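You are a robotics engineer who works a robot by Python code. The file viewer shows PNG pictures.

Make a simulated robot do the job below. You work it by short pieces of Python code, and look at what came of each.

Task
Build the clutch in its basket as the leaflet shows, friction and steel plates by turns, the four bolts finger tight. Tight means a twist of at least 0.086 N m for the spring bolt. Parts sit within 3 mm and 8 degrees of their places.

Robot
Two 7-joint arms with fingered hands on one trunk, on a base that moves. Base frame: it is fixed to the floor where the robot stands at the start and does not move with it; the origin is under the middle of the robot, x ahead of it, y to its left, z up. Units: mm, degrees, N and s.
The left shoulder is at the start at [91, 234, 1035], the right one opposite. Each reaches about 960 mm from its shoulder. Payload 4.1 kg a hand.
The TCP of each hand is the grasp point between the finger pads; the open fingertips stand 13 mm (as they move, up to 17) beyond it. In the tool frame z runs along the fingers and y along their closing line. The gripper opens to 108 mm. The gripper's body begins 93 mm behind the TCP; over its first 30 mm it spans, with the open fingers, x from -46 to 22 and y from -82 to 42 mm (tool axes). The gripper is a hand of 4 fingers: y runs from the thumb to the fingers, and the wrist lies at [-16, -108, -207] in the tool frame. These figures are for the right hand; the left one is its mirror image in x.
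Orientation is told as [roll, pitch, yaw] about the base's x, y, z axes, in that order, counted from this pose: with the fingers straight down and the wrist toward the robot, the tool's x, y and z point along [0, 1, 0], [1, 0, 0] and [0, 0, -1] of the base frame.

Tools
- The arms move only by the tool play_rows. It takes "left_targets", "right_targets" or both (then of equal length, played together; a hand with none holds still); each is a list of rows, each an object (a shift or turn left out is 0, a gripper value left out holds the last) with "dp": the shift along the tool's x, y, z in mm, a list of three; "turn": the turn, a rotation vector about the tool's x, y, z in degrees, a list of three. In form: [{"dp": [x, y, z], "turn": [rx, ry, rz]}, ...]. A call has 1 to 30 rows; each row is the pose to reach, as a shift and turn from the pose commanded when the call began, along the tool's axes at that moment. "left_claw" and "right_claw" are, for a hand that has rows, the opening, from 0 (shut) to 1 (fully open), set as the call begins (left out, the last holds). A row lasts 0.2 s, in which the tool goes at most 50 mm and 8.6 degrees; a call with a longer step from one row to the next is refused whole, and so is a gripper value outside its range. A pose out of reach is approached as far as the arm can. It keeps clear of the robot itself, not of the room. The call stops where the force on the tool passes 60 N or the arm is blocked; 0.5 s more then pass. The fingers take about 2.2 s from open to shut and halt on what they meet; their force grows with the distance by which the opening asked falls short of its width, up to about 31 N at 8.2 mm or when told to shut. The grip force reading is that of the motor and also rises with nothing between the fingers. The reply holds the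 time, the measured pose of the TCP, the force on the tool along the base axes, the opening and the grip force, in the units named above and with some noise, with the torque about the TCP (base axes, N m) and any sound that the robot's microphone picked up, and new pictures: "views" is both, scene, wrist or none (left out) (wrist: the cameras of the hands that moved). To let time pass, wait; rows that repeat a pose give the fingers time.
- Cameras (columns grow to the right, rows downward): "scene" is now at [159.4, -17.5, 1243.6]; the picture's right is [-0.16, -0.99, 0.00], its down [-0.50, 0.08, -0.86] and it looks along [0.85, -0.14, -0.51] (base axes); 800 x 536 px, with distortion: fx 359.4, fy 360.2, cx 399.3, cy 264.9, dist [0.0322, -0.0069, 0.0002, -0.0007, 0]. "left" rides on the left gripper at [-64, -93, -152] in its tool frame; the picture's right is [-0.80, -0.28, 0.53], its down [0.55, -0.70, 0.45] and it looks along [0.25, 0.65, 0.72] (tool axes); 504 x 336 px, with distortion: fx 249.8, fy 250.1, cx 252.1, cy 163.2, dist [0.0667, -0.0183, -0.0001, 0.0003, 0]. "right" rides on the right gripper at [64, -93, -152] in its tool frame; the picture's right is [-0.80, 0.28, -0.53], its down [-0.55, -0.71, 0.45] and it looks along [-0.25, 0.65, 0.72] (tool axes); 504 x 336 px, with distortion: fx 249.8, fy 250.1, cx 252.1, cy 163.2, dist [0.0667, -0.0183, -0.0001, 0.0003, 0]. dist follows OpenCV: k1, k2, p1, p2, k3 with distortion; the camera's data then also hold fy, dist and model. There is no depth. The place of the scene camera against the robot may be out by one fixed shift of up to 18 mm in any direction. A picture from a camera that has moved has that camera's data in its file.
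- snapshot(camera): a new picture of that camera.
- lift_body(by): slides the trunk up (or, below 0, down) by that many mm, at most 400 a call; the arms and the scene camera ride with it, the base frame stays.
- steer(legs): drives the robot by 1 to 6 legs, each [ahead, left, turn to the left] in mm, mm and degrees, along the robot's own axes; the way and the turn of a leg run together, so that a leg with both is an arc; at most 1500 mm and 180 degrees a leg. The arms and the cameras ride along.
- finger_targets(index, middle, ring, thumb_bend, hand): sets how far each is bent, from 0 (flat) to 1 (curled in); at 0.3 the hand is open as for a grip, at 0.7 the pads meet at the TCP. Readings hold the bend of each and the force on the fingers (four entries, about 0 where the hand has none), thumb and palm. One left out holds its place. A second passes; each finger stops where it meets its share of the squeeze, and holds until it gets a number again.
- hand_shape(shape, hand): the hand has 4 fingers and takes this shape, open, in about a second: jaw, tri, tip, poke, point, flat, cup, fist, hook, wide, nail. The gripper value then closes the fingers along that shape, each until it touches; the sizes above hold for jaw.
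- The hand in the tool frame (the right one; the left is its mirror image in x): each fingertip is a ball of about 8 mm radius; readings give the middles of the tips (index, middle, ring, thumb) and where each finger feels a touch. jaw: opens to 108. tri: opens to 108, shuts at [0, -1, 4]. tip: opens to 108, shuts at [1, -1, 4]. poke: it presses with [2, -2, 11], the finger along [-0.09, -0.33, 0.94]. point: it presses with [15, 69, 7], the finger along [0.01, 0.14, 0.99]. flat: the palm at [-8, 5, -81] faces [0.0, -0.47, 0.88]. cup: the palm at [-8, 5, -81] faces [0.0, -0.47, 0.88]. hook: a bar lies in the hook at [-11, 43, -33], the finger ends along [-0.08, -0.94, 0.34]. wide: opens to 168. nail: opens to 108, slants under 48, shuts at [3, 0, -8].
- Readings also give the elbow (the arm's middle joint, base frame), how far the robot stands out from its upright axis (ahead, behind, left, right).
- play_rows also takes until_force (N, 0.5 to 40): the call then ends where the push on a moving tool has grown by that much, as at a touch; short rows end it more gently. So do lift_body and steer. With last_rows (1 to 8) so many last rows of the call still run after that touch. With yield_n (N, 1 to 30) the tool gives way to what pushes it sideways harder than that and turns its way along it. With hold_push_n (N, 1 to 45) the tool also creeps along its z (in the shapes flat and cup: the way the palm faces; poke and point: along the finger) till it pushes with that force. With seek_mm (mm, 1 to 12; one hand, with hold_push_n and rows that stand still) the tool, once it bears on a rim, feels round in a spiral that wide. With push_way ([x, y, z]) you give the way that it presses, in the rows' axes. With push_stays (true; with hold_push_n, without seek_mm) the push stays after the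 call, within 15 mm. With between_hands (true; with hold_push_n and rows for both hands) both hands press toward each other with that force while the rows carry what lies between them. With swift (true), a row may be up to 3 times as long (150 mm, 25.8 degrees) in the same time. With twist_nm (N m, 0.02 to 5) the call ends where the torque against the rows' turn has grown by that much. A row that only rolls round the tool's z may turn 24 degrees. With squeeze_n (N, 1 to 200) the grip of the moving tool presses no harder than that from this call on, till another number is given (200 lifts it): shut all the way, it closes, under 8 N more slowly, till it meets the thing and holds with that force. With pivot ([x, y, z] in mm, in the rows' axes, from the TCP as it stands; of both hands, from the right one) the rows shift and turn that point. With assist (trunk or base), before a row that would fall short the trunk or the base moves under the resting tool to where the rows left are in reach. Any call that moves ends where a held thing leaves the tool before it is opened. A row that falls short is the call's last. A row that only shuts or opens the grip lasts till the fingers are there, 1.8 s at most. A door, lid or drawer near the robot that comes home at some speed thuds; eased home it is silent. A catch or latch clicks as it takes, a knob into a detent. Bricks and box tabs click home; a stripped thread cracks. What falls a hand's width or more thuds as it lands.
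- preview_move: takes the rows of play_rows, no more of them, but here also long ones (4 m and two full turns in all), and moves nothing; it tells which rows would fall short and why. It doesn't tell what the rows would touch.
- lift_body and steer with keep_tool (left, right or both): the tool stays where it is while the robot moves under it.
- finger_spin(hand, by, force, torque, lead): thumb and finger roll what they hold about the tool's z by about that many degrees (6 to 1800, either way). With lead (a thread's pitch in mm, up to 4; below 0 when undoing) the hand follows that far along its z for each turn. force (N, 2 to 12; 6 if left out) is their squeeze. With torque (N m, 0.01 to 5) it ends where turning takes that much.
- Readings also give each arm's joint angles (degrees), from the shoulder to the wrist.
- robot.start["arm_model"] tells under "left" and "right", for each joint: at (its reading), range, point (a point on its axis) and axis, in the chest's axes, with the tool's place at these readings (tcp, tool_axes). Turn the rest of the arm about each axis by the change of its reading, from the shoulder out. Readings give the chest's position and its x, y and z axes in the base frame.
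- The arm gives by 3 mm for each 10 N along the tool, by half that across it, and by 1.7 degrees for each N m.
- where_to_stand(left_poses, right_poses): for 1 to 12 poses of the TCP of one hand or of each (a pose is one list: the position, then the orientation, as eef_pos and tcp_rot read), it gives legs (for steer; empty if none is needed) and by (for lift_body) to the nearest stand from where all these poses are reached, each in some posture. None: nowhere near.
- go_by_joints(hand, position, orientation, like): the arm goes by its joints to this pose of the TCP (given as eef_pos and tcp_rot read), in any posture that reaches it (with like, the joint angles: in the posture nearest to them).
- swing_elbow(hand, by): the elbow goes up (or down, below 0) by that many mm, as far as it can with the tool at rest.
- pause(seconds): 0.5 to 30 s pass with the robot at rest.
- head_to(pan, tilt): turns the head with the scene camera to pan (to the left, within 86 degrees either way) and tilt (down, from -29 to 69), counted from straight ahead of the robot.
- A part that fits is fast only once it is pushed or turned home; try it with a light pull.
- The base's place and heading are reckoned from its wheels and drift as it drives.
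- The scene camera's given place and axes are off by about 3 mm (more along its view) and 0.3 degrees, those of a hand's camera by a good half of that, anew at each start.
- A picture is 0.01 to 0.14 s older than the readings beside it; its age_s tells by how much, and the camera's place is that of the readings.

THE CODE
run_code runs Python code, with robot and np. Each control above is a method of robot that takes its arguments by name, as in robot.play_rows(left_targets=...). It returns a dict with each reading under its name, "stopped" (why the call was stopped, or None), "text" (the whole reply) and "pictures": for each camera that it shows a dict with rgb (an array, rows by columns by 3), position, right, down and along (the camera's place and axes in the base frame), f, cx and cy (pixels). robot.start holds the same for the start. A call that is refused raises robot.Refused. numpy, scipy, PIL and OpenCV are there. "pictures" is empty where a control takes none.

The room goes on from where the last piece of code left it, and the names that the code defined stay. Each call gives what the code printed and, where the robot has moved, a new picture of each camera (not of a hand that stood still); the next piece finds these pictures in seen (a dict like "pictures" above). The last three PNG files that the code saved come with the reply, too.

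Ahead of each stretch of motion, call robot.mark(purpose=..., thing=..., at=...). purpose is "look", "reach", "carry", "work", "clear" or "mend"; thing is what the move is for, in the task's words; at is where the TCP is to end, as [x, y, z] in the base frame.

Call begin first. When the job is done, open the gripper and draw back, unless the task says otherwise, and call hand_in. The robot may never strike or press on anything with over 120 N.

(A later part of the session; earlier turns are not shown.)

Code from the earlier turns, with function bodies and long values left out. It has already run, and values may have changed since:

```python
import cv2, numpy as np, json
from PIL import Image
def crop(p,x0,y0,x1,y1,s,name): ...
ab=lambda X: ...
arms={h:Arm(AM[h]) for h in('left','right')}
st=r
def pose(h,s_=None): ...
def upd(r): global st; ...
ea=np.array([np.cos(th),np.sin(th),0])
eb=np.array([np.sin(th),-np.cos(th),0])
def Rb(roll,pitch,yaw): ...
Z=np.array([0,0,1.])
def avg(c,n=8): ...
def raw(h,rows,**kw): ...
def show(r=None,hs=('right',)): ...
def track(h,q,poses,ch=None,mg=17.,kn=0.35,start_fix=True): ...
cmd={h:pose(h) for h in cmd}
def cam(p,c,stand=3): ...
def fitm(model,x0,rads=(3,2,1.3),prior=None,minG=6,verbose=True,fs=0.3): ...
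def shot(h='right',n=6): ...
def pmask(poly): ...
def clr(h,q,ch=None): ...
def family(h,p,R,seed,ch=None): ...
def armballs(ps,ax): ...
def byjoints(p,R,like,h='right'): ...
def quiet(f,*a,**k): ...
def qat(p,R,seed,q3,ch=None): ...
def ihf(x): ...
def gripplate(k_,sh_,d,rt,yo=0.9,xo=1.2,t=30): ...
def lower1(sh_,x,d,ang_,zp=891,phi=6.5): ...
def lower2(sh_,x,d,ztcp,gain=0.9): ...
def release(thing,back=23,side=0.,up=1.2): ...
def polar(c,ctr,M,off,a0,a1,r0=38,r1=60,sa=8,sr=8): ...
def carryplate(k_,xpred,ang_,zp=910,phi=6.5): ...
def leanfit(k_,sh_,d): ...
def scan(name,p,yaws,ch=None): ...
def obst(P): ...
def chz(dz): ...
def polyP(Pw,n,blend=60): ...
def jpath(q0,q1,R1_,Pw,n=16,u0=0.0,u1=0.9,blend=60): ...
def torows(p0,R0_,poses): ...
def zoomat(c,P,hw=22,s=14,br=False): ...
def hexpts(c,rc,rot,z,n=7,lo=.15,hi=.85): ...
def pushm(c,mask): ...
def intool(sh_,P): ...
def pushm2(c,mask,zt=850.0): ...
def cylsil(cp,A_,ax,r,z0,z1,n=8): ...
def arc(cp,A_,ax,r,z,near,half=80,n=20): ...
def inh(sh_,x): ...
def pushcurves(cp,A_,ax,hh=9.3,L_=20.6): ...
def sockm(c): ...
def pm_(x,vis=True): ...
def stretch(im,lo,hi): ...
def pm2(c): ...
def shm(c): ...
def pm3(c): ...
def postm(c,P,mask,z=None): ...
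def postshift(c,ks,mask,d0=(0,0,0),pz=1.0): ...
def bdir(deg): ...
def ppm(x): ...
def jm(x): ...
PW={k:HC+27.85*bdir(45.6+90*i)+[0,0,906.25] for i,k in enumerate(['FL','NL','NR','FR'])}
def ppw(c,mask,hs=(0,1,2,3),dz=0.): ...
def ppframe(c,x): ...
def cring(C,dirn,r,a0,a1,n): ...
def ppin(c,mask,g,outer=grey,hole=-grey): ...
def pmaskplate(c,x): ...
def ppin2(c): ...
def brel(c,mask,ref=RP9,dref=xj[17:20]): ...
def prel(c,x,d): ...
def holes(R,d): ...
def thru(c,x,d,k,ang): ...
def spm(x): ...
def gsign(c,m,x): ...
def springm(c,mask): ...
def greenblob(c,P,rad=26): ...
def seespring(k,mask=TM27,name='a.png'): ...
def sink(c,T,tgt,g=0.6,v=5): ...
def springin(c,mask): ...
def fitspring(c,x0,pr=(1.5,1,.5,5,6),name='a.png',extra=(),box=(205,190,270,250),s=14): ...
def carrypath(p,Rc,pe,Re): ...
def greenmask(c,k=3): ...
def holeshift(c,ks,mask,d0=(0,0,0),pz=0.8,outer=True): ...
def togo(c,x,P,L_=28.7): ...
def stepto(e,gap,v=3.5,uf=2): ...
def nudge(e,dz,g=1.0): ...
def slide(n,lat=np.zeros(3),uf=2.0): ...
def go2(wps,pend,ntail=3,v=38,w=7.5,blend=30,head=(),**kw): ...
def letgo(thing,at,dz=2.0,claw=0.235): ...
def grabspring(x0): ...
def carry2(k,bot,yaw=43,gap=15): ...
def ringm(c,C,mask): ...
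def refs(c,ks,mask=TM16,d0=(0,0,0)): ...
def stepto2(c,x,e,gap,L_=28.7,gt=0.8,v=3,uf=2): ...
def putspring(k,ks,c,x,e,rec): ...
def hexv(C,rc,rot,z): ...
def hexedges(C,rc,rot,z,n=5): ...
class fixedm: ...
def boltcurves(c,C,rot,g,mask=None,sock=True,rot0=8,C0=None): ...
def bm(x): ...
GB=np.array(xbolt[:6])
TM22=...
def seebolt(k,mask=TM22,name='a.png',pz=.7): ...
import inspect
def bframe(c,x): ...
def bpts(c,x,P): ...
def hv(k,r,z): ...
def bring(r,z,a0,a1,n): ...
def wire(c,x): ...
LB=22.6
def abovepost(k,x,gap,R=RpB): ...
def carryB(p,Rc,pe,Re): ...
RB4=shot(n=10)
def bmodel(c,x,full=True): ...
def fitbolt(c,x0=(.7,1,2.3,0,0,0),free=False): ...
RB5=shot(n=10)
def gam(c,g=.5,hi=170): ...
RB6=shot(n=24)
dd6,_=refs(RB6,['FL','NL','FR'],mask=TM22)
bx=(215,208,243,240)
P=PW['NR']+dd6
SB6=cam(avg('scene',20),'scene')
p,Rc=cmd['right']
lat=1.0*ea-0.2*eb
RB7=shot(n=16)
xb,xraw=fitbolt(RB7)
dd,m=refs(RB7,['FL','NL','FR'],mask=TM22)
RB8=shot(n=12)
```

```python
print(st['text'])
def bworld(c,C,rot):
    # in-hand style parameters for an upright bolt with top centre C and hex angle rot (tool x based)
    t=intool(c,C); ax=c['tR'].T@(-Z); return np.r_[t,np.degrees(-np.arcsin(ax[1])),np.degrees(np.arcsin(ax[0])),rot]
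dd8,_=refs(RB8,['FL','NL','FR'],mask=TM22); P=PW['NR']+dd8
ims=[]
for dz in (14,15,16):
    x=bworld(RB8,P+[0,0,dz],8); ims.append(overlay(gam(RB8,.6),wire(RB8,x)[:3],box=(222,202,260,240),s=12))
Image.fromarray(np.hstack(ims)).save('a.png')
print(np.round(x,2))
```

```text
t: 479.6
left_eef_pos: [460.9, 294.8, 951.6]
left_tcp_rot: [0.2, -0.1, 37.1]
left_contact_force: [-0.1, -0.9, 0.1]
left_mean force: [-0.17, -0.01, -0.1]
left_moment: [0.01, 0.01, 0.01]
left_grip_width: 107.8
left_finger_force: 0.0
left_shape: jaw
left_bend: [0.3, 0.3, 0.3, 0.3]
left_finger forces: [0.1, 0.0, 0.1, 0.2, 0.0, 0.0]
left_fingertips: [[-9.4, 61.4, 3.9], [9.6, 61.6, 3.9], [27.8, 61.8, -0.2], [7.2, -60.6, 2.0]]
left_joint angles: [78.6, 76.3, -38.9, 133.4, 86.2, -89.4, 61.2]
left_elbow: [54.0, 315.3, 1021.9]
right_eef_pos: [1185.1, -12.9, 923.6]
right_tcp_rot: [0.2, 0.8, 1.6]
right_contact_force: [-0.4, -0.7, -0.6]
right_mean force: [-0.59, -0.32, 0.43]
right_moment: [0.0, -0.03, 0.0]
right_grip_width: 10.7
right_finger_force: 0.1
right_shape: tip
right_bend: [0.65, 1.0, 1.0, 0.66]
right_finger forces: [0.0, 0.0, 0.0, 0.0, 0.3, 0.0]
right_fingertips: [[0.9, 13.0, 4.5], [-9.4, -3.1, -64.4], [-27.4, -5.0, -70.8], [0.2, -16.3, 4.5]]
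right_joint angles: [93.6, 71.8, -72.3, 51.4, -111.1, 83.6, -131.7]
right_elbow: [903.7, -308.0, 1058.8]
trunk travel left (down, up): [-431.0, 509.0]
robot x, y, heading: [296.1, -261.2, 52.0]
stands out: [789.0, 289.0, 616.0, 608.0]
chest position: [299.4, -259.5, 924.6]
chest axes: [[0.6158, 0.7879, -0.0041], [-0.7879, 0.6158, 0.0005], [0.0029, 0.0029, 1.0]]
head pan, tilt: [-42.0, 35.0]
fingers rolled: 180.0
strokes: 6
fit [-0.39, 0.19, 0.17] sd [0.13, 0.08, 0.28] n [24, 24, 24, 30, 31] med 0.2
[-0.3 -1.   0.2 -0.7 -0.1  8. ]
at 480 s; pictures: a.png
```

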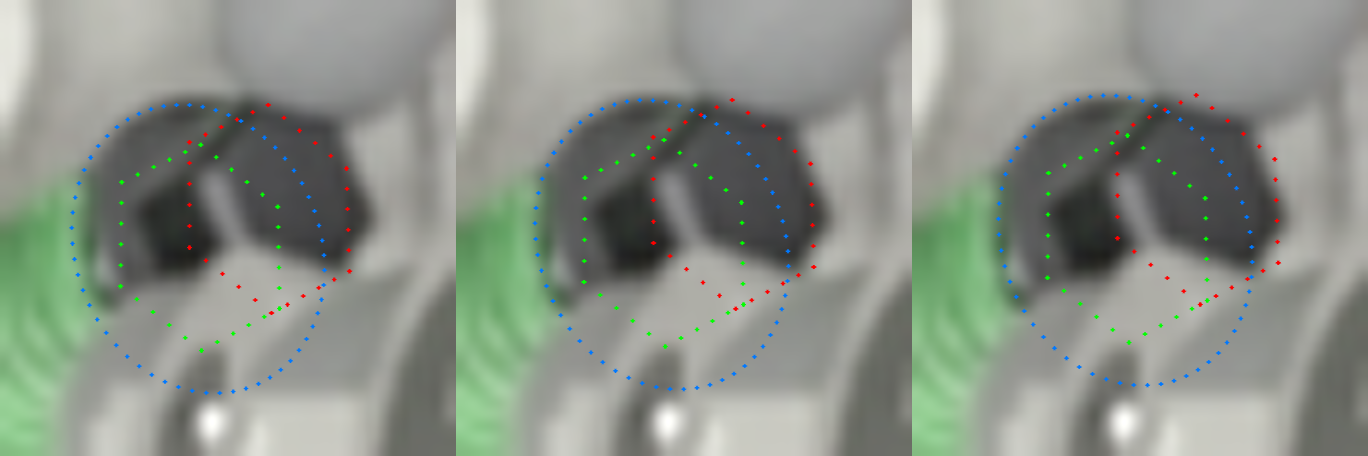

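```python
def bvis(c,C,rot,rot0,mask,C0):
    o=boltcurves(c,np.array([C[0],C[1],C[2]-GB[1]]),rot,GB,mask,sock=False,rot0=rot0,C0=C0)[:-1]
    return o
FM=pmask([(247,205),(252,207),(262,207),(290,150),(235,150),(238,200),(241,206),(245,210)]) if False else None
Image.fromarray(np.hstack([crop(gam(RB8,.7),215,190,275,260,12),crop(np.where(TM22[...,None],0,gam(RB8,.7)['rgb']).astype(np.uint8),215,190,275,260,12)])).save('a.png')
q0=np.array(st['right_joint angles'])
for k in PW:
    print(k)
    for yaw in (10,0,-10,-20,-30,-40,-50,-60,-75):
        p=PW[k]+[0,0,17]; R=Rb(0,0,yaw)
        out=track('right',q0,[cmd['right'],(p,R)]); q=out[-1][2]; d,ps=clr('right',q)
        print('  ',yaw,q,{a:b for a,b in d.items() if b<70},round(out[-1][4],1))
```

```text
FL
   10 [  90.3   65.8  -66.1   35.3  -97.1   71.  -172. ] {'leaf': 53} 3.5
   0 [  91.7   65.2  -67.5   37.2 -103.4   73.2 -160.2] {'leaf': 35} 0.0
   -10 [  93.5   63.9  -69.8   37.2 -108.3   76.2 -149. ] {'leaf': 19} 0.0
   -20 [  95.3   61.6  -72.    35.3 -112.5   79.9 -139.2] {'leaf': 5} 0.0
   -30 [  97.    58.4  -73.9   31.3 -115.9   83.7 -131.1] {'leaf': -4} 0.0
   -40 [  98.7   53.9  -75.5   24.3 -119.    87.1 -124.8] {'leaf': -11} 0.0
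   -50 [ 100.7   46.3  -76.2    9.8 -122.6   88.7 -122.4] {'leaf': -14} 0.4
   -60 [  99.7   45.9  -62.6   11.8 -138.8   94.1 -113.1] {'leaf': -9} 17.2
   -75 [  88.6   47.6  -39.    53.1 -156.4  115.  -102.6] {'leaf': -41} 224.6
NL
   10 [  88.5   73.   -66.3   51.4  -97.5   72.5 -163.5] {'leaf': 54} 0.0
   0 [  90.5   72.2  -68.2   52.7 -103.2   75.5 -151.4] {'leaf': 35} 0.0
   -10 [  92.6   70.8  -70.5   52.8 -107.9   79.3 -140.4] {'leaf': 19} 0.0
   -20 [  94.5   68.7  -72.5   51.5 -111.8   83.8 -130.7] {'leaf': 6} 0.0
   -30 [  96.1   66.   -74.3   48.8 -114.9   88.5 -122.2] {'leaf': -4} 0.0
   -40 [  97.6   62.7  -75.8   44.6 -117.3   93.1 -114.9] {'leaf': -10} 0.0
   -50 [  98.8   58.9  -77.1   38.6 -119.4   97.4 -108.8] {'leaf': -14} 0.0
   -60 [ 100.2   54.1  -79.3   29.9 -120.5  100.8 -104. ] {'leaf': -13} 0.0
   -75 [ 102.6   40.6  -81.2    2.5 -124.3  101.4 -104.1] {'leaf': -6} 2.7
NR
   10 [  87.    76.5  -66.    51.4  -95.3   71.8 -167.1] {} 0.0
   0 [  88.9   75.9  -67.7   53.2 -101.5   74.5 -154.6] {} 0.0
   -10 [  91.2   74.6  -70.    53.6 -106.5   78.2 -143.3] {'leaf': 58} 0.0
   -20 [  93.2   72.7  -72.1   52.8 -110.7   82.6 -133.3] {'leaf': 45} 0.0
   -30 [  95.    70.2  -73.9   50.6 -114.1   87.3 -124.4] {'leaf': 34} 0.0
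   -40 [  96.5   67.1  -75.6   46.9 -116.7   92.  -116.7] {'leaf': 27} 0.0
   -50 [  97.8   63.5  -77.    41.6 -118.9   96.5 -110.2] {'leaf': 24} 0.0
   -60 [  99.1   59.2  -78.8   34.1 -120.3  100.3 -104.9] {'leaf': 24} 0.0
   -75 [ 101.5   49.   -83.8   13.9 -120.7  103.  -101.4] {'leaf': 28} 0.1
FR
   10 [  88.9   69.   -65.7   35.4  -95.2   70.8 -172. ] {} 18.0
   0 [  90.3   68.8  -67.2   37.7 -101.6   72.6 -163.3] {} 0.0
   -10 [  92.1   67.6  -69.3   38.3 -107.    75.4 -151.7] {'leaf': 58} 0.0
   -20 [  94.1   65.6  -71.6   37.1 -111.4   79.  -141.5] {'leaf': 44} 0.0
   -30 [  95.8   62.7  -73.6   33.8 -115.1   82.9 -132.8] {'leaf': 34} 0.0
   -40 [  97.5   58.8  -75.3   28.1 -118.2   86.6 -125.9] {'leaf': 27} 0.0
   -50 [  99.2   53.   -76.7   17.9 -121.3   89.4 -121.4] {'leaf': 24} 0.0
   -60 [ 101.4   43.9  -72.3    2.  -129.8   88.9 -120.3] {'leaf': 11} 19.9
   -75 [ 170.   -23.    65.5    2.   164.  -115.  -172. ] {} 1781.6
at 480 s; pictures: a.png
```

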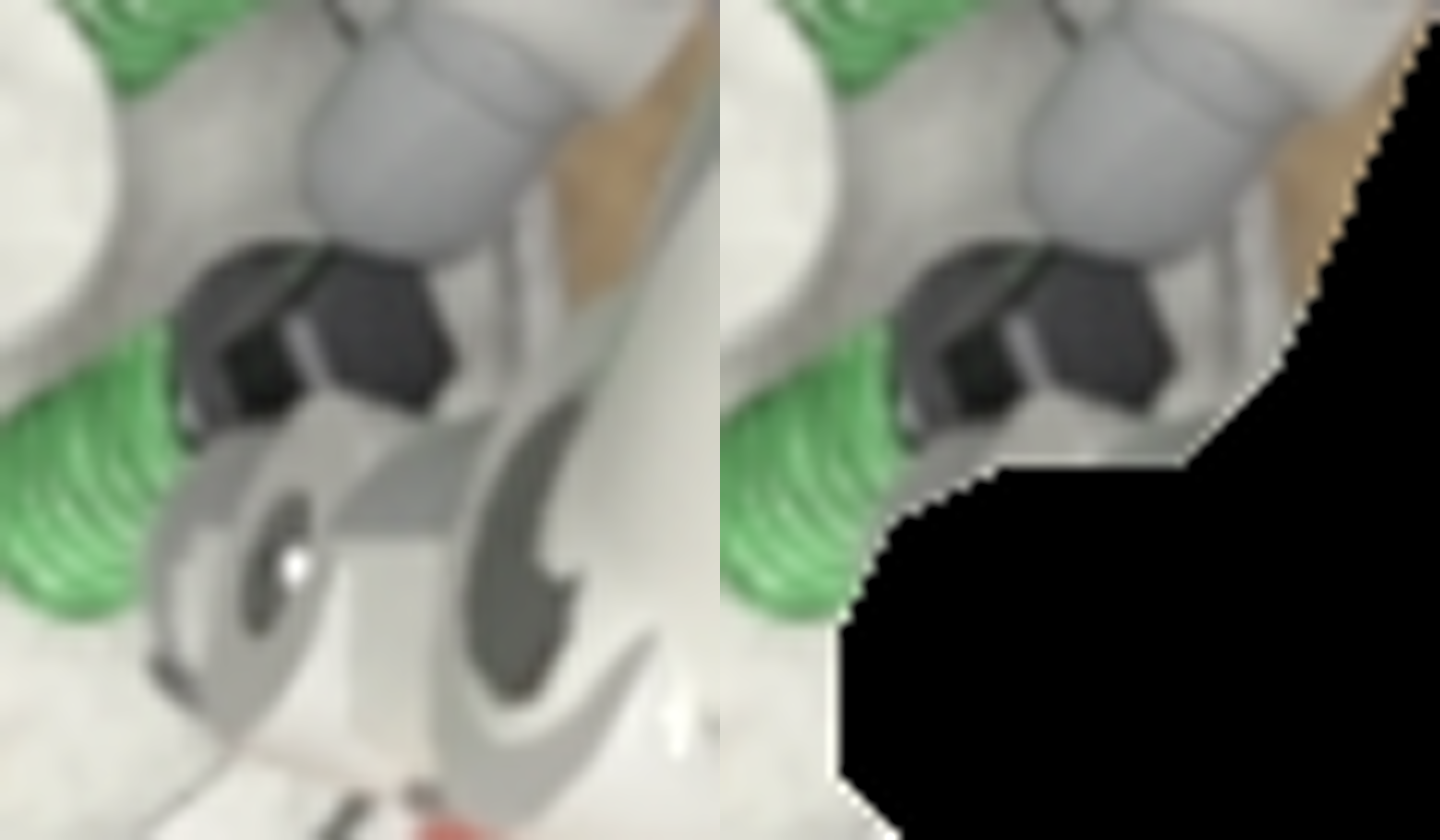

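```python
FM8=pmask([(229,227),(234,225),(240,223),(243,221),(251,224),(257,221),(275,221),(275,270),(225,270)])|pmask([(240,208),(243,211),(251,213),(258,209),(262,180),(238,180)])
def standfit(c,P,mask,h0=16,rots=range(0,60,10),lat=.05,name=None,box=(222,200,262,240)):
    res=[]
    for r0 in rots:
        m=lambda y:bvis(c,P+y[2]*ea+y[3]*eb+[0,0,y[0]],y[1],r0,mask,P)
        y=fitm(m,[h0,r0,0,0],rads=(2.2,1.5,1.0),minG=3,prior=[4,8,lat,lat],verbose=False)
        E=[edges(c,q[1],tang(q[1]),.6,3,q[2],q[3]) for q in m(y)]
        res.append((sum(int(e[2].sum()) for e in E),r0,y))
    n,r0,y=max(res,key=lambda t:t[0]); r0=y[1]
    m=lambda y:bvis(c,P+y[2]*ea+y[3]*eb+[0,0,y[0]],y[1],r0,mask,P)
    y=fitm(m,[y[0],y[1],0,0],rads=(1.5,1.0),minG=3,prior=[4,8,lat,lat])
    if name: overlay(gam(c,.6),[q[1] for q in m(y)],box=box,s=18,name=name)
    return y
y8=standfit(RB8,PW['NR']+dd8,FM8,h0=17,name='a.png'); standfit(RB8,PW['NR']+dd8,FM8,h0=17,lat=2,name='b.png')
print(arms['right'].rg)
```

```text
fit [16.67, 27.63, -0.01, 0.01] sd [0.25, 5.49, 0.05, 0.05] n [2, 3, 5, 4, 0, 0, 4, 4, 0, 0, 8] med 0.18
fit [15.42, 28.57, 0.38, 0.89] sd [1.8, 5.16, 0.71, 1.05] n [4, 3, 4, 4, 0, 0, 4, 4, 0, 0, 8] med 0.11
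[[ -66.  170.]
 [ -23.  147.]
 [-147.  147.]
 [   2.  144.]
 [-164.  164.]
 [-115.  115.]
 [-172.  172.]]
at 480 s; pictures: a.png, b.png
```

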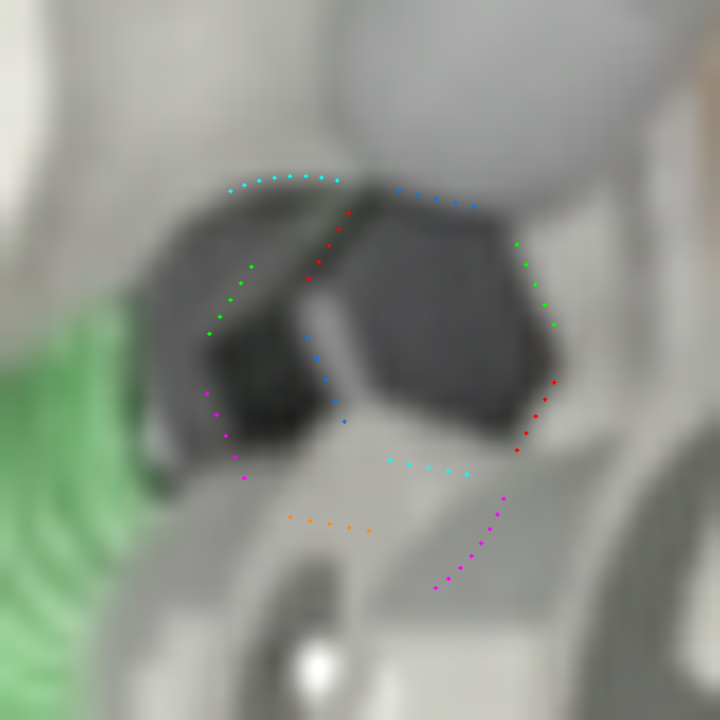

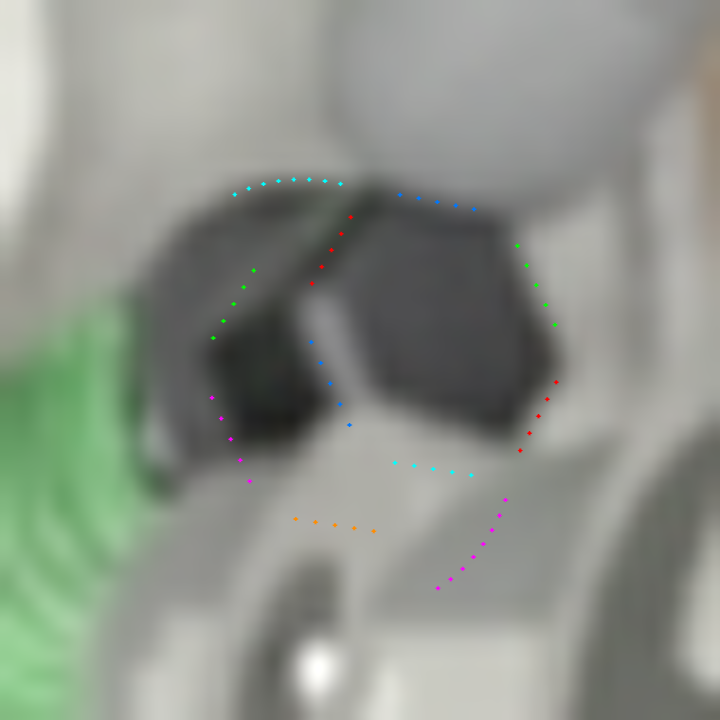

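```python
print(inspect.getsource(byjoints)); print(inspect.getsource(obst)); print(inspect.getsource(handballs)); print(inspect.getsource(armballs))
q1_=np.array([88.9,75.9,-67.7,53.2,-101.5,74.5,-154.6])
for k in PW:
    p=PW[k]+[0,0,18]; print(k)
    qs=qat(p,Rb(0,0,40),[85,72,-64,45,-75,72,155],-66)
    for seq in ((40,30,20,10,0,-5),(50,60,70,80,90,100)):
        q=qs; last=(p,Rb(0,0,40))
        for yaw in seq:
            R=Rb(0,0,yaw); out=track('right',q,[last,(p,R)],start_fix=False) if yaw!=40 else [(p,R,q,None,0)]; q=out[-1][2]; last=(p,R); d,ps=clr('right',q)
            print('  ',yaw,q,{a:b for a,b in d.items() if b<70},round(out[-1][4],1))
```

```text
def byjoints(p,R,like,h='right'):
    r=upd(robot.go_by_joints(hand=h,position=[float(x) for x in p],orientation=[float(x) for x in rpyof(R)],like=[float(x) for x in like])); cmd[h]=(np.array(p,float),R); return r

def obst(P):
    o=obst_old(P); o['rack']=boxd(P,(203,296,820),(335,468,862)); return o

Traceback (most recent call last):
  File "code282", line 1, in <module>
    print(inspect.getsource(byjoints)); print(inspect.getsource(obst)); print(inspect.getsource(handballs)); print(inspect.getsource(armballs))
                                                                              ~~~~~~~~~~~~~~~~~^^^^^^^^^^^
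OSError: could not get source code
at 480 s; pictures: none, as the robot has not moved
```

```python
for k in PW:
    p=PW[k]+[0,0,18]; print(k)
    F=family('right',p,Rb(0,0,40),[85,72,-64,45,-75,72,155])
    qs=qat(p,Rb(0,0,40),[85,72,-64,45,-75,72,155],-66)
    for seq in ((40,30,20,10,0,-5),(50,60,70,80,90,100)):
        q=qs; last=(p,Rb(0,0,40))
        for yaw in seq:
            R=Rb(0,0,yaw); out=track('right',q,[last,(p,R)],start_fix=False) if yaw!=40 else [(p,R,q,None,0)]; q=out[-1][2]; last=(p,R); d,ps=clr('right',q)
            print('  ',yaw,q,{a:b for a,b in d.items() if b<70},round(out[-1][4],1))
```

```text
FL
   40 [ 91.3  57.5 -65.9  10.1 -75.5  75.3 139.3] {'post': 56} 0
   30 [ 90.3  62.7 -68.9  23.4 -79.4  70.6 157.2] {'post': 67} 0.0
   20 [ 91.5  64.9 -72.9  30.  -83.8  68.3 172. ] {} 1.6
   10 [ 93.9  65.4 -77.7  33.1 -88.2  67.9 172. ] {'leaf': 62} 59.4
   0 [ 96.1  64.2 -80.5  33.3 -93.5  69.5 172. ] {'leaf': 52} 110.2
   -5 [ 96.4  63.1 -79.5  32.4 -97.5  71.3 172. ] {'leaf': 47} 132.5
   50 [ 89.9  61.5 -67.5  16.8 -68.9  78.4 132.2] {'post': 53} 24.0
   60 [ 94.1  49.1 -74.    2.  -59.8  88.8 109.8] {'leaf': 32} 136.7
   70 [ 99.5  22.8 -91.    2.  -47.8 109.6  72.1] {'leaf': -5} 646.8
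   80 [ 170.    84.9 -147.    45.8  164.   -56.1 -137.6] {'door': -65} 856.6
   90 [ 119.    20.2  -48.1    2.    76.6  -98.2 -110.4] {} 585.6
   100 [   6.5   41.5  110.3   56.5  154.1 -115.    27.1] {'bench': 39} 1126.7
NL
   40 [ 86.1  70.1 -65.1  38.2 -76.3  72.2 154.7] {} 0
   30 [ 87.8  72.2 -68.9  43.8 -80.7  69.2 168.8] {} 0.1
   20 [ 91.1  73.2 -74.7  47.5 -84.8  67.6 172. ] {} 44.8
   10 [ 94.7  72.9 -79.9  49.1 -89.3  68.  172. ] {} 99.3
   0 [ 95.9  71.2 -79.6  48.8 -96.4  71.6 172. ] {'leaf': 63} 148.2
   -5 [  93.8   69.7  -72.8   48.2 -103.7   75.9  172. ] {'leaf': 57} 168.6
   50 [ 86.1  66.9 -63.1  30.4 -72.   76.7 140.2] {'post': 63} 0.0
   60 [ 88.   61.8 -62.4  18.  -69.1  83.4 124.5] {'post': 50} 0.0
   70 [ 93.3  52.  -68.1   2.  -64.   93.2 103.5] {'leaf': 65} 73.6
   80 [ 97.9  36.7 -85.8   2.  -50.5 110.1  81.5] {'leaf': -32} 368.6
   90 [  51.8   27.5 -147.     2.    71.3  115.   142.6] {'rack': 54, 'bench': -99} 740.3
   100 [  80.7   45.5 -145.4    2.    23.6  115.    79.9] {'leaf': -1, 'rack': -14, 'bench': -10} 254.8
NR
   40 [ 84.6  72.7 -64.2  37.1 -74.6  73.2 150.8] {} 0
   30 [ 85.9  75.  -67.4  43.2 -79.2  69.8 164.9] {} 0.0
   20 [ 88.9  76.4 -72.7  47.4 -83.6  67.9 172. ] {} 29.0
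   10 [ 92.7  76.4 -78.2  49.5 -88.3  67.9 172. ] {} 84.6
   0 [ 94.7  75.1 -79.2  49.8 -94.9  70.8 172. ] {} 135.3
   -5 [  93.2   73.8  -74.4   49.4 -101.    74.3  172. ] {} 157.3
   50 [ 85.   69.3 -62.6  28.6 -70.7  78.3 136.3] {'post': 58} 0.0
   60 [ 87.8  63.4 -62.6  14.4 -68.2  85.7 119.9] {'door': 68, 'post': 47} 0.1
   70 [ 91.8  56.3 -70.4   2.  -61.   94.9 102.1] {'post': 48} 51.1
   80 [ 90.6  60.2 -80.6   2.  -48.1 102.1  95.8] {'door': 52, 'post': 35} 51.9
   90 [  94.5   67.8 -130.7   24.3   -2.3   89.1   83.4] {'post': 26} 78.7
   100 [ 102.5   59.9 -147.    20.2   12.2  100.4   75.4] {'post': 52} 103.1
FR
   40 [ 91.3  58.4 -65.8   5.2 -74.2  77.2 133.7] {'post': 48} 0
   30 [ 89.3  65.3 -68.5  22.3 -77.7  71.5 153.3] {'post': 54} 0.0
   20 [ 90.2  67.9 -72.2  29.6 -82.2  68.6 168.7] {'post': 65} 0.1
   10 [ 92.6  68.8 -77.   33.6 -86.6  67.7 172. ] {} 45.6
   0 [ 95.1  68.  -80.8  34.4 -91.6  68.8 172. ] {} 98.3
   -5 [ 95.8  67.  -80.9  34.  -95.   70.2 172. ] {} 121.9
   50 [ 96.2  46.4 -70.8   2.  -66.4  86.2 109.1] {'leaf': 3} 241.9
   60 [100.3  29.6 -81.1   2.  -57.6 100.6  82.1] {'leaf': -25} 577.8
   70 [ 114.9   45.5  -55.9   29.4 -112.8  115.   139.1] {} 468.7
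   80 [ 96.2   5.7  48.1 144.  159.7  -0.3  90.3] {'door': 6} 1358.8
   90 [ 29.1 115.4 147.    2.  110.8  90.1 172. ] {} 1228.1
   100 [ -66.    71.6  114.7   34.4  113.3 -115.   -53. ] {} 1158.2
at 480 s; pictures: none, as the robot has not moved
```

```python
cmd['right']=(RB8['tp'].copy(),RB8['tR'].copy())
def back(p,yaw,claw=0.17,wait=1,roll=0,w=8.2):
    R=Rb(0,0,yaw)@Rot.from_euler('y',roll,degrees=True).as_matrix()
    rows=[cmd['right']]*wait+list(sample([cmd['right'],(p,R)],30,w,True,0,1))
    r=upd(robot.play_rows(right_targets=torows(*cmd['right'],rows),right_claw=claw)); cmd['right']=(p,R)
    if r['stopped']: print('STOP',r['stopped']); cmd['right']=pose('right')
    return len(rows)
def pinch(sq=7):
    raw('right',[{'dp':[0,0,0]}],right_claw=0.0,squeeze_n=sq)
def brief(tag=''):
    p,R=pose('right'); yw=np.degrees(np.arctan2(-R[:,1]@eb,R[:,1]@ea))
    print(tag,'t',st['t'],ab(p),'yaw',round(yw,1),'F',st['right_contact_force'],st.get('right_mean force'),'M',st['right_moment'],'w',st['right_grip_width'],'ff',st['right_finger forces'][0],st['right_finger forces'][4],'touch',[t for t in (st.get('right_touch') or []) if t],st['stopped'] or '',[l for l in st['text'].split('\n') if 'heard' in l or 'sound' in l])
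def turn(deg,dz=0.17,tw=0.1,w=8.2,axis=None):
    p0,R0=cmd['right']; C=p0+R0@np.array([.4,.05,3]) if axis is None else axis
    n=int(np.ceil(deg/w))+1; u=np.ones(n); u[0]=.5; u[-1]=.5; s=np.cumsum(u)/u.sum()
    rows=[]
    for f in s:
        Q=Rot.from_rotvec(-Z*np.radians(deg*f)).as_matrix(); rows.append((C+Q@(p0-C)-Z*dz*f,Q@R0))
    r=upd(robot.play_rows(right_targets=torows(p0,R0,rows),twist_nm=tw))
    if r['stopped']:
        pm,Rm=pose('right'); a_=-Rot.from_matrix(Rm@R0.T).as_rotvec()[2]; Q=Rot.from_rotvec(-Z*a_).as_matrix(); cmd['right']=(C+Q@(p0-C)-Z*dz*np.degrees(a_)/deg,Q@R0)
    else: cmd['right']=rows[-1]
    return r
def grip_at(k,h,yaw,d=np.zeros(3)): return PW[k]+d+[0,0,h]-Rb(0,0,yaw)@np.array([.4,.05,2.2])
robot.mark(purpose='work',thing='spring bolt',at=[float(v) for v in grip_at('NR',13,-2)])
back(grip_at('NR',16.7,-2.4),-2.4,wait=0); brief('back')
RB9=shot(n=10); dd9,_=refs(RB9,['FL','NL','FR'],mask=TM22); print('top in tool',intool(RB9,PW['NR']+dd9+[0,0,16.7]))
crop(gam(RB9,.7),215,190,275,260,12,name='a.png');
```

```text
back t 480.9 [588.2 422.7 924.5] yaw -2.2 F [0.6, 0.3, -0.7] None M [0.0, 0.02, 0.01] w 19.9 ff 0.0 0.1 touch []  []
fit [0.29, 1.11, -0.5] sd [0.16, 0.09, 0.3] n [24, 24, 23, 28, 31] med 0.19
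top in tool [ 1.2 -0.7  1.9]
at 481 s; pictures: scene, right, a.png
```

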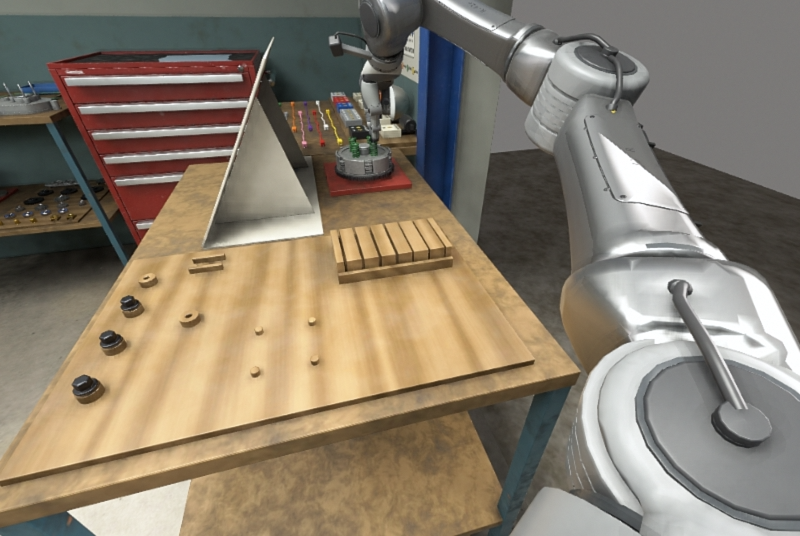

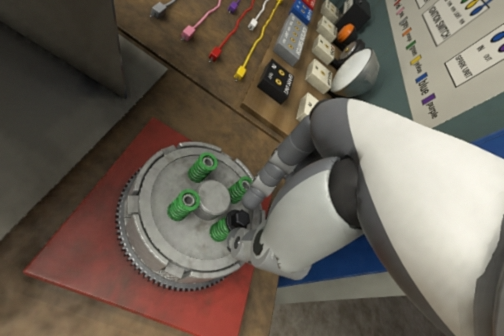

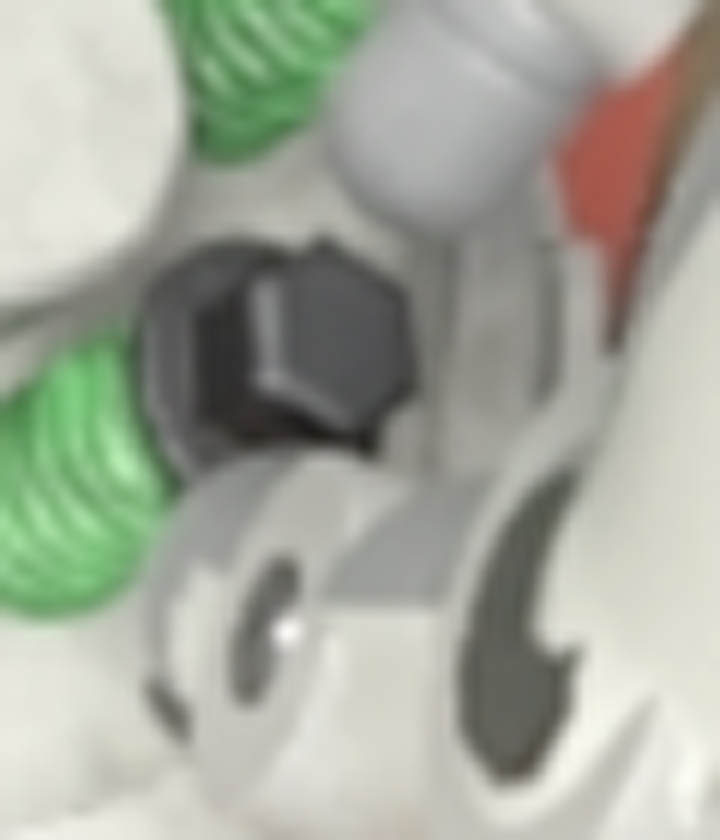

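```python
FM17=pmask([(228,232),(233,228),(241,226),(248,229),(256,229),(262,222),(275,222),(275,270),(222,270)])|pmask([(241,200),(245,208),(251,211),(257,208),(264,195),(262,180),(238,180)])
y9=standfit(RB9,PW['NR']+dd9,FM17,h0=16.7,rots=(20,30,40),name='b.png')
pinch(7); brief('pinch')
turn(55); brief('turn'); show()
RB10=shot(n=10); crop(gam(RB10,.7),215,190,275,260,12,name='a.png');
```

```text
fit [17.04, 29.32, 0.0, 0.0] sd [0.2, 4.43, 0.05, 0.05] n [5, 5, 5, 4, 5, 5, 2, 8] med 0.18
pinch t 482.2 [588.1 422.7 924.2] yaw -2.2 F [0.6, -0.2, 1.0] [0.1, -0.13, 0.13] M [-0.01, 0.01, -0.03] w 10.9 ff 5.8 5.8 touch [[2.8, 4.8, 4.2], [0.4, -6.1, 3.3]]  []
turn t 484.4 [587.2 420.7 925.6] yaw -57.2 F [0.2, -2.3, -0.4] None M [0.01, 0.02, -0.02] w 7.8 ff 6.4 5.7 touch [[0.6, 5.0, 4.7], [0.2, -7.6, 4.0]]  []
t 484.4 stopped None base [296.1, -261.2, 52.0] chest z 924.6
  right [1184.1, -13.6, 925.6] [0.0, 0.1, -33.2] ab [587.2 420.7 925.6] F [0.2, -2.3, -0.4] Fm None M [0.01, 0.02, -0.02] w 7.8 7.4 ff [6.4, 0.0, 0.0, 0.1, 5.7, 0.0]
    tips [[0.4, 10.4, 4.6], [-9.9, -1.8, -62.9], [-26.6, -4.0, -70.6], [0.1, -12.6, 3.1]] touch [[0.6, 5.0, 4.7], None, None, [0.2, -7.6, 4.0]] q [98.8, 60.7, -77.6, 36.6, -120.4, 99.5, -106.4] el [ 222.3  501.8 1069.9]
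  ["right joints allow a turn about the tool's z of: [10.0, -70.0]"]
at 484 s; pictures: scene, right, b.png, a.png
```

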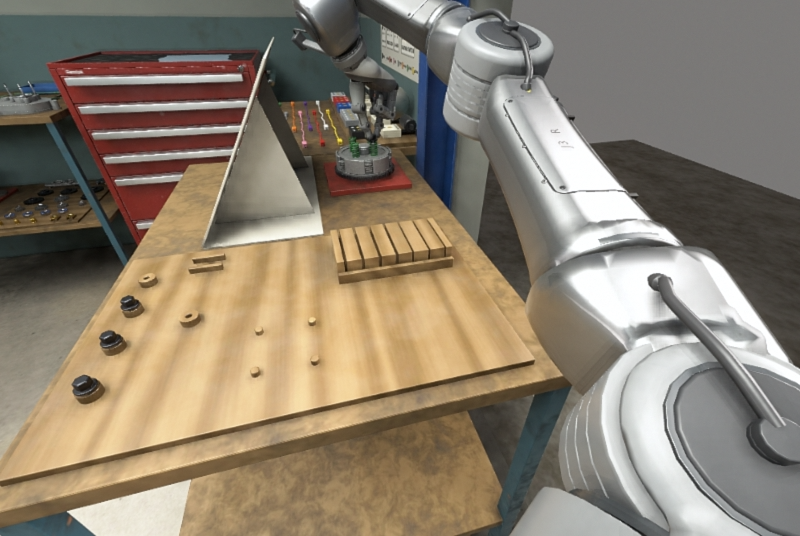

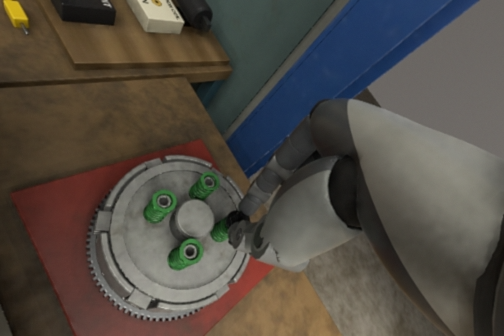

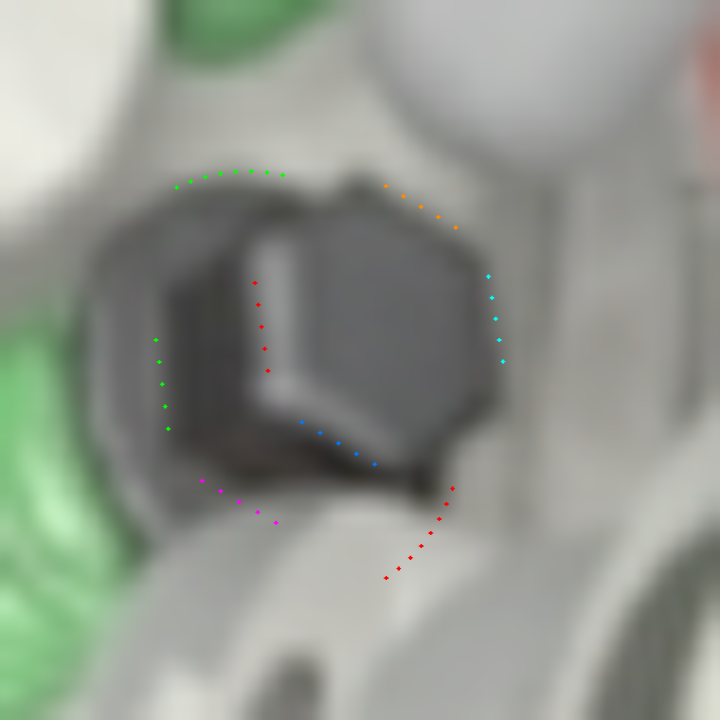

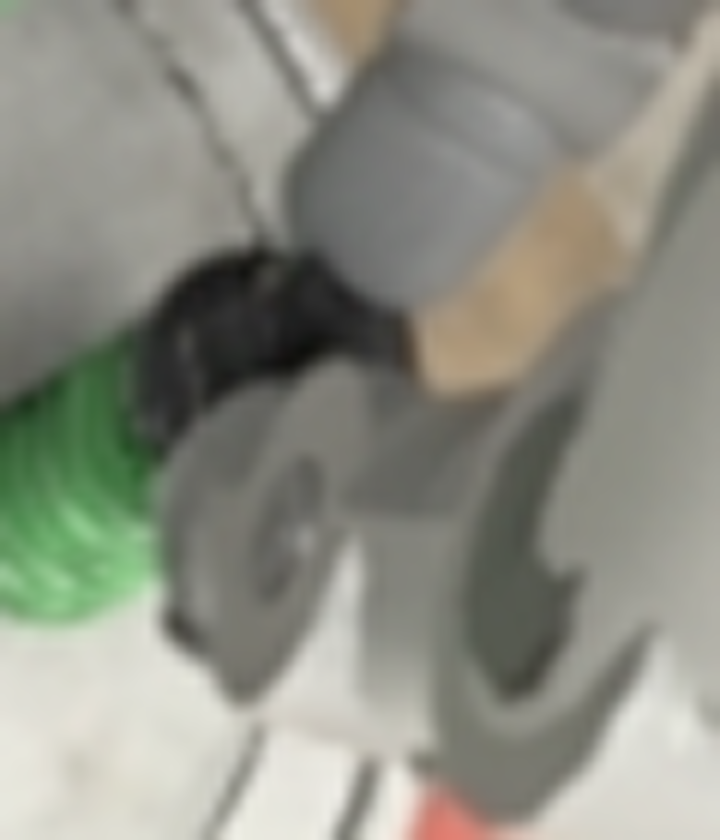

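```python
def look(k,others,h0,name=None):
    c=shot(n=10); d=quiet(refs,c,others,mask=TM22)[0][0]; y,tx=quiet(standfit,c,PW[k]+d,FM17,h0=h0,rots=(5,20,35,50),name=name)
    print('dd',np.round(d,2),'h',round(y[0],2),'rot',round(y[1]%60,1),'top in tool',np.round(intool(c,PW[k]+d+[0,0,y[0]]),2)); return c,d,y
back(grip_at('NR',17.0,2.8),2.8); brief('back')
c,d,y=look('NR',['FL','NL','FR'],16.7,'a.png')
```

```text
back t 487.9 [586.8 421.  923.4] yaw 2.9 F [0.6, 0.1, 0.0] None M [-0.01, 0.0, -0.01] w 19.0 ff 0.1 0.1 touch []  []
dd [-0.9  0.3 -1.1] h 16.37 rot 40.1 top in tool [ 0.7 -0.2  1.9]
at 488 s; pictures: scene, right, a.png
```

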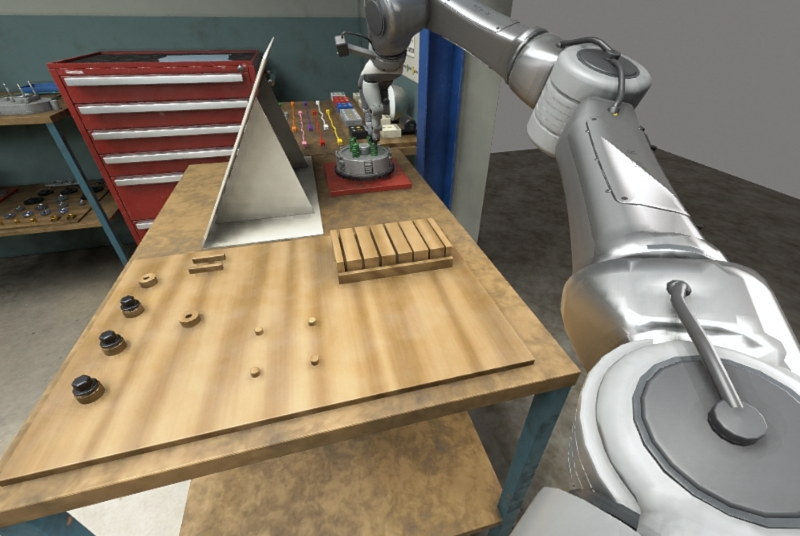

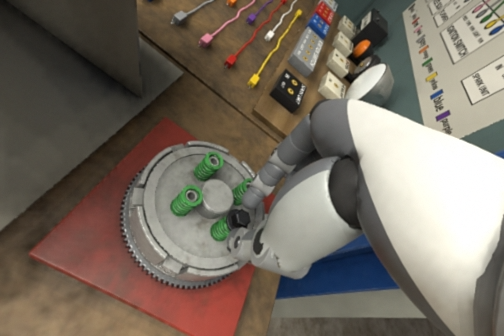

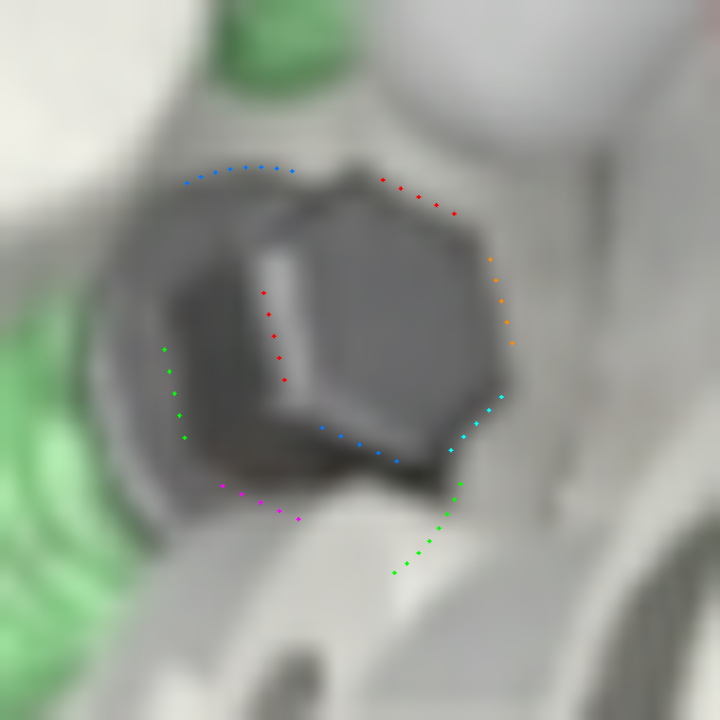

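```python
H_={'NR':[16.4]}
def strokes(k,others,n,y0=3.0,deg=60,sq=7,tw=0.1,d=np.zeros(3)):
    for i in range(n):
        pinch(sq); ff=st['right_finger forces']
        if min(ff[0],ff[4])<2: brief('poor pinch'); return 'pinch'
        turn(deg,tw=tw); brief('turn')
        if st['stopped']: return 'stopped'
        back(grip_at(k,H_[k][-1]+.4,y0,d),y0)
        if st['stopped']: brief('back'); return 'stopped back'
        c,d_,y=look(k,others,H_[k][-1]); H_[k].append(round(float(y[0]),2))
        t=intool(c,PW[k]+d_+[0,0,y[0]])
        if abs(t[0]-.4)>2 or abs(t[1])>2.5: return 'off centre'
    return 'ok'
print(strokes('NR',['FL','NL','FR'],4),H_)
c,d,y=look('NR',['FL','NL','FR'],H_['NR'][-1],'a.png')
```

```text
turn t 491.4 [588.1 421.5 925.9] yaw -57.1 F [0.7, -0.7, 0.6] None M [0.0, 0.02, 0.01] w 7.9 ff 6.3 5.7 touch [[0.8, 5.6, 3.8], [1.7, -7.2, 4.3]]  []
dd [ 0.2  0.6 -0.4] h 16.19 rot 48.1 top in tool [ 0.7 -1.1  3.3]
turn t 498.3 [587.6 421.2 926. ] yaw -57.0 F [0.2, -2.2, 1.1] None M [-0.02, 0.0, 0.0] w 5.0 ff 7.9 7.1 touch [[-0.4, 4.0, 5.0], [0.9, -7.3, 4.7]]  []
dd [-0.5  0.5 -0.4] h 16.07 rot 42.1 top in tool [1.1 0.3 2.8]
turn t 505.2 [587.9 421.5 926.8] yaw -57.0 F [-1.6, -2.4, 0.0] None M [-0.02, 0.02, 0.0] w 7.9 ff 5.9 6.6 touch [[0.0, 6.4, 4.1], [0.6, -5.8, 4.0]]  []
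dd [ 0.3  0.8 -0.6] h 16.92 rot 52.0 top in tool [ 1.3 -1.   2.3]
turn t 513.0 [589.  423.  924.5] yaw -56.9 F [-1.7, -0.7, 0.7] None M [0.01, 0.02, -0.02] w 8.7 ff 5.0 7.2 touch [[0.5, 5.0, 4.9], [0.7, -6.4, 4.2]]  []
dd [ 0.6  1.3 -0.2] h 16.62 rot 42.2 top in tool [ 2.1 -0.   1.1]
ok {'NR': [16.4, 16.19, 16.07, 16.92, 16.62]}
dd [ 0.6  1.3 -0.2] h 16.6 rot 41.2 top in tool [ 2.1 -0.   1.1]
at 517 s; pictures: scene, a.png
```

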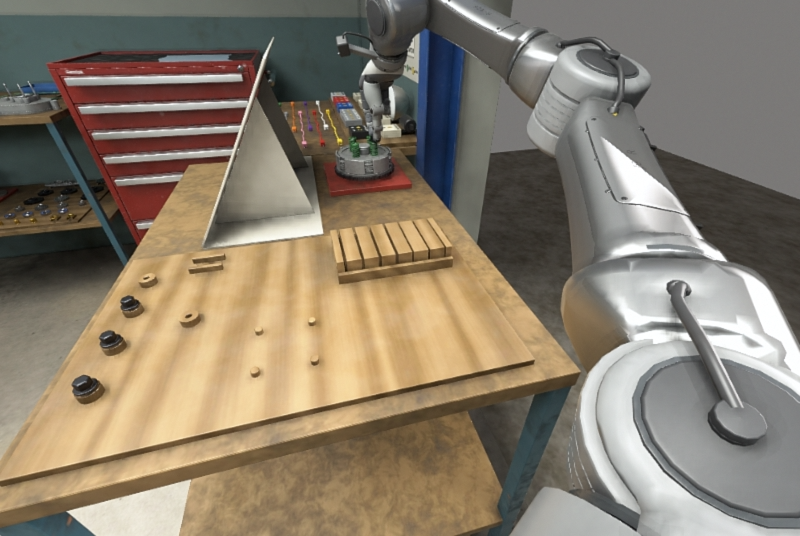

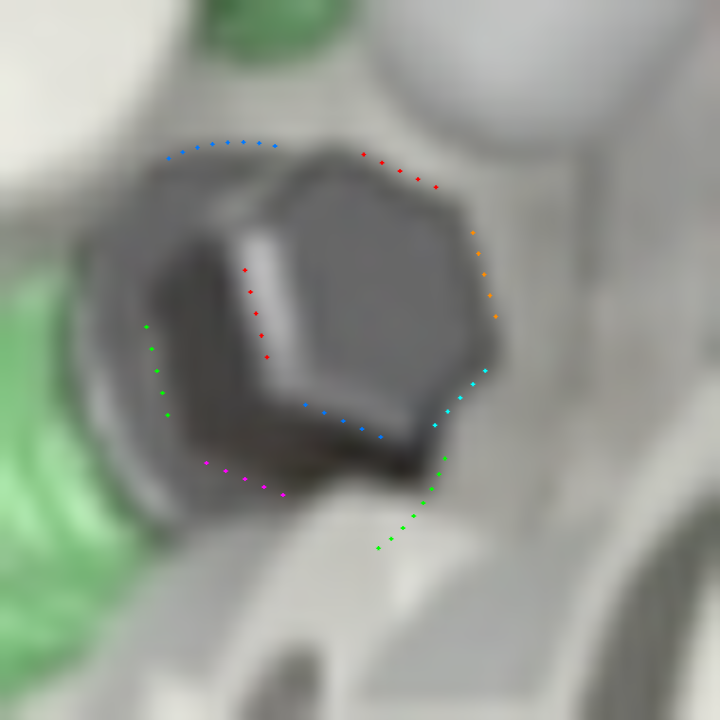

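```python
def turn(deg,dz=0.17,tw=0.1,w=8.2,t=(.4,.05,3),push=None,pre=0):
    p0,R0=cmd['right']; C=p0+R0@np.array(t)
    n=int(np.ceil(deg/w))+1; u=np.ones(n); u[0]=.5; u[-1]=.5; s=np.r_[np.zeros(pre),np.cumsum(u)/u.sum()]
    rows=[]
    for f in s:
        Q=Rot.from_rotvec(-Z*np.radians(deg*f)).as_matrix(); rows.append((C+Q@(p0-C)-Z*dz*f*(push is None),Q@R0))
    kw={} if push is None else {'hold_push_n':push}
    r=upd(robot.play_rows(right_targets=torows(p0,R0,rows),twist_nm=tw,**kw))
    pm,Rm=pose('right')
    if r['stopped']:
        a_=-Rot.from_matrix(Rm@R0.T).as_rotvec()[2]; Q=Rot.from_rotvec(-Z*a_).as_matrix(); cmd['right']=(C+Q@(p0-C)-Z*dz*np.degrees(a_)/deg,Q@R0)
    else: cmd['right']=rows[-1]
    if push is not None: cmd['right']=(np.r_[cmd['right'][0][:2],pm[2]-0.3*push],cmd['right'][1])
    return r
pinch(7); brief('pinch')
turn(60,t=(1.2,0,3),push=3,pre=2); brief('turn'); show()
RB11=shot(n=10); dd11,_=refs(RB11,['FL','NL','FR'],mask=TM22); print('post top in tool',intool(RB11,PW['NR']+dd11)); crop(gam(RB11,.5),215,190,275,260,12,name='a.png');
```

```text
pinch t 518.5 [588.6 422.4 924. ] yaw 3.1 F [-0.1, -0.2, 0.1] [0.16, -0.14, 0.06] M [0.02, 0.04, 0.02] w 5.9 ff 7.1 7.1 touch [[1.1, 6.5, 5.4], [1.0, -5.6, 2.9]]  []
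turn t 521.1 [585.3 421.5 924. ] yaw -56.9 F [-2.2, -2.2, 3.1] None M [-0.02, -0.05, -0.02] w 7.0 ff 7.4 7.9 touch [[1.2, 6.7, 5.2], [0.0, -6.2, 3.0]]  []
t 521.1 stopped None base [296.1, -261.2, 52.0] chest z 924.5
  right [1182.6, -15.1, 924.0] [0.0, 0.4, -32.9] ab [585.3 421.5 924. ] F [-2.2, -2.2, 3.1] Fm None M [-0.02, -0.05, -0.02] w 7.0 7.2 ff [7.4, 0.1, 0.0, 0.0, 7.9, 0.0]
    tips [[1.6, 11.0, 5.4], [-9.3, -2.8, -63.6], [-27.4, -4.1, -71.0], [0.3, -11.0, 3.6]] touch [[1.2, 6.7, 5.2], None, None, [0.0, -6.2, 3.0]] q [98.6, 60.9, -77.8, 36.8, -119.8, 99.2, -106.5] el [ 226.9  501.  1070.5]
  ["right joints allow a turn about the tool's z of: [10.0, -70.0]"]
fit [-0.2, 0.88, 0.14] sd [0.09, 0.1, 0.25] n [24, 24, 24, 33, 35] med 0.2
post top in tool [ 1.9 -0.1 16.4]
at 521 s; pictures: scene, right, a.png
```

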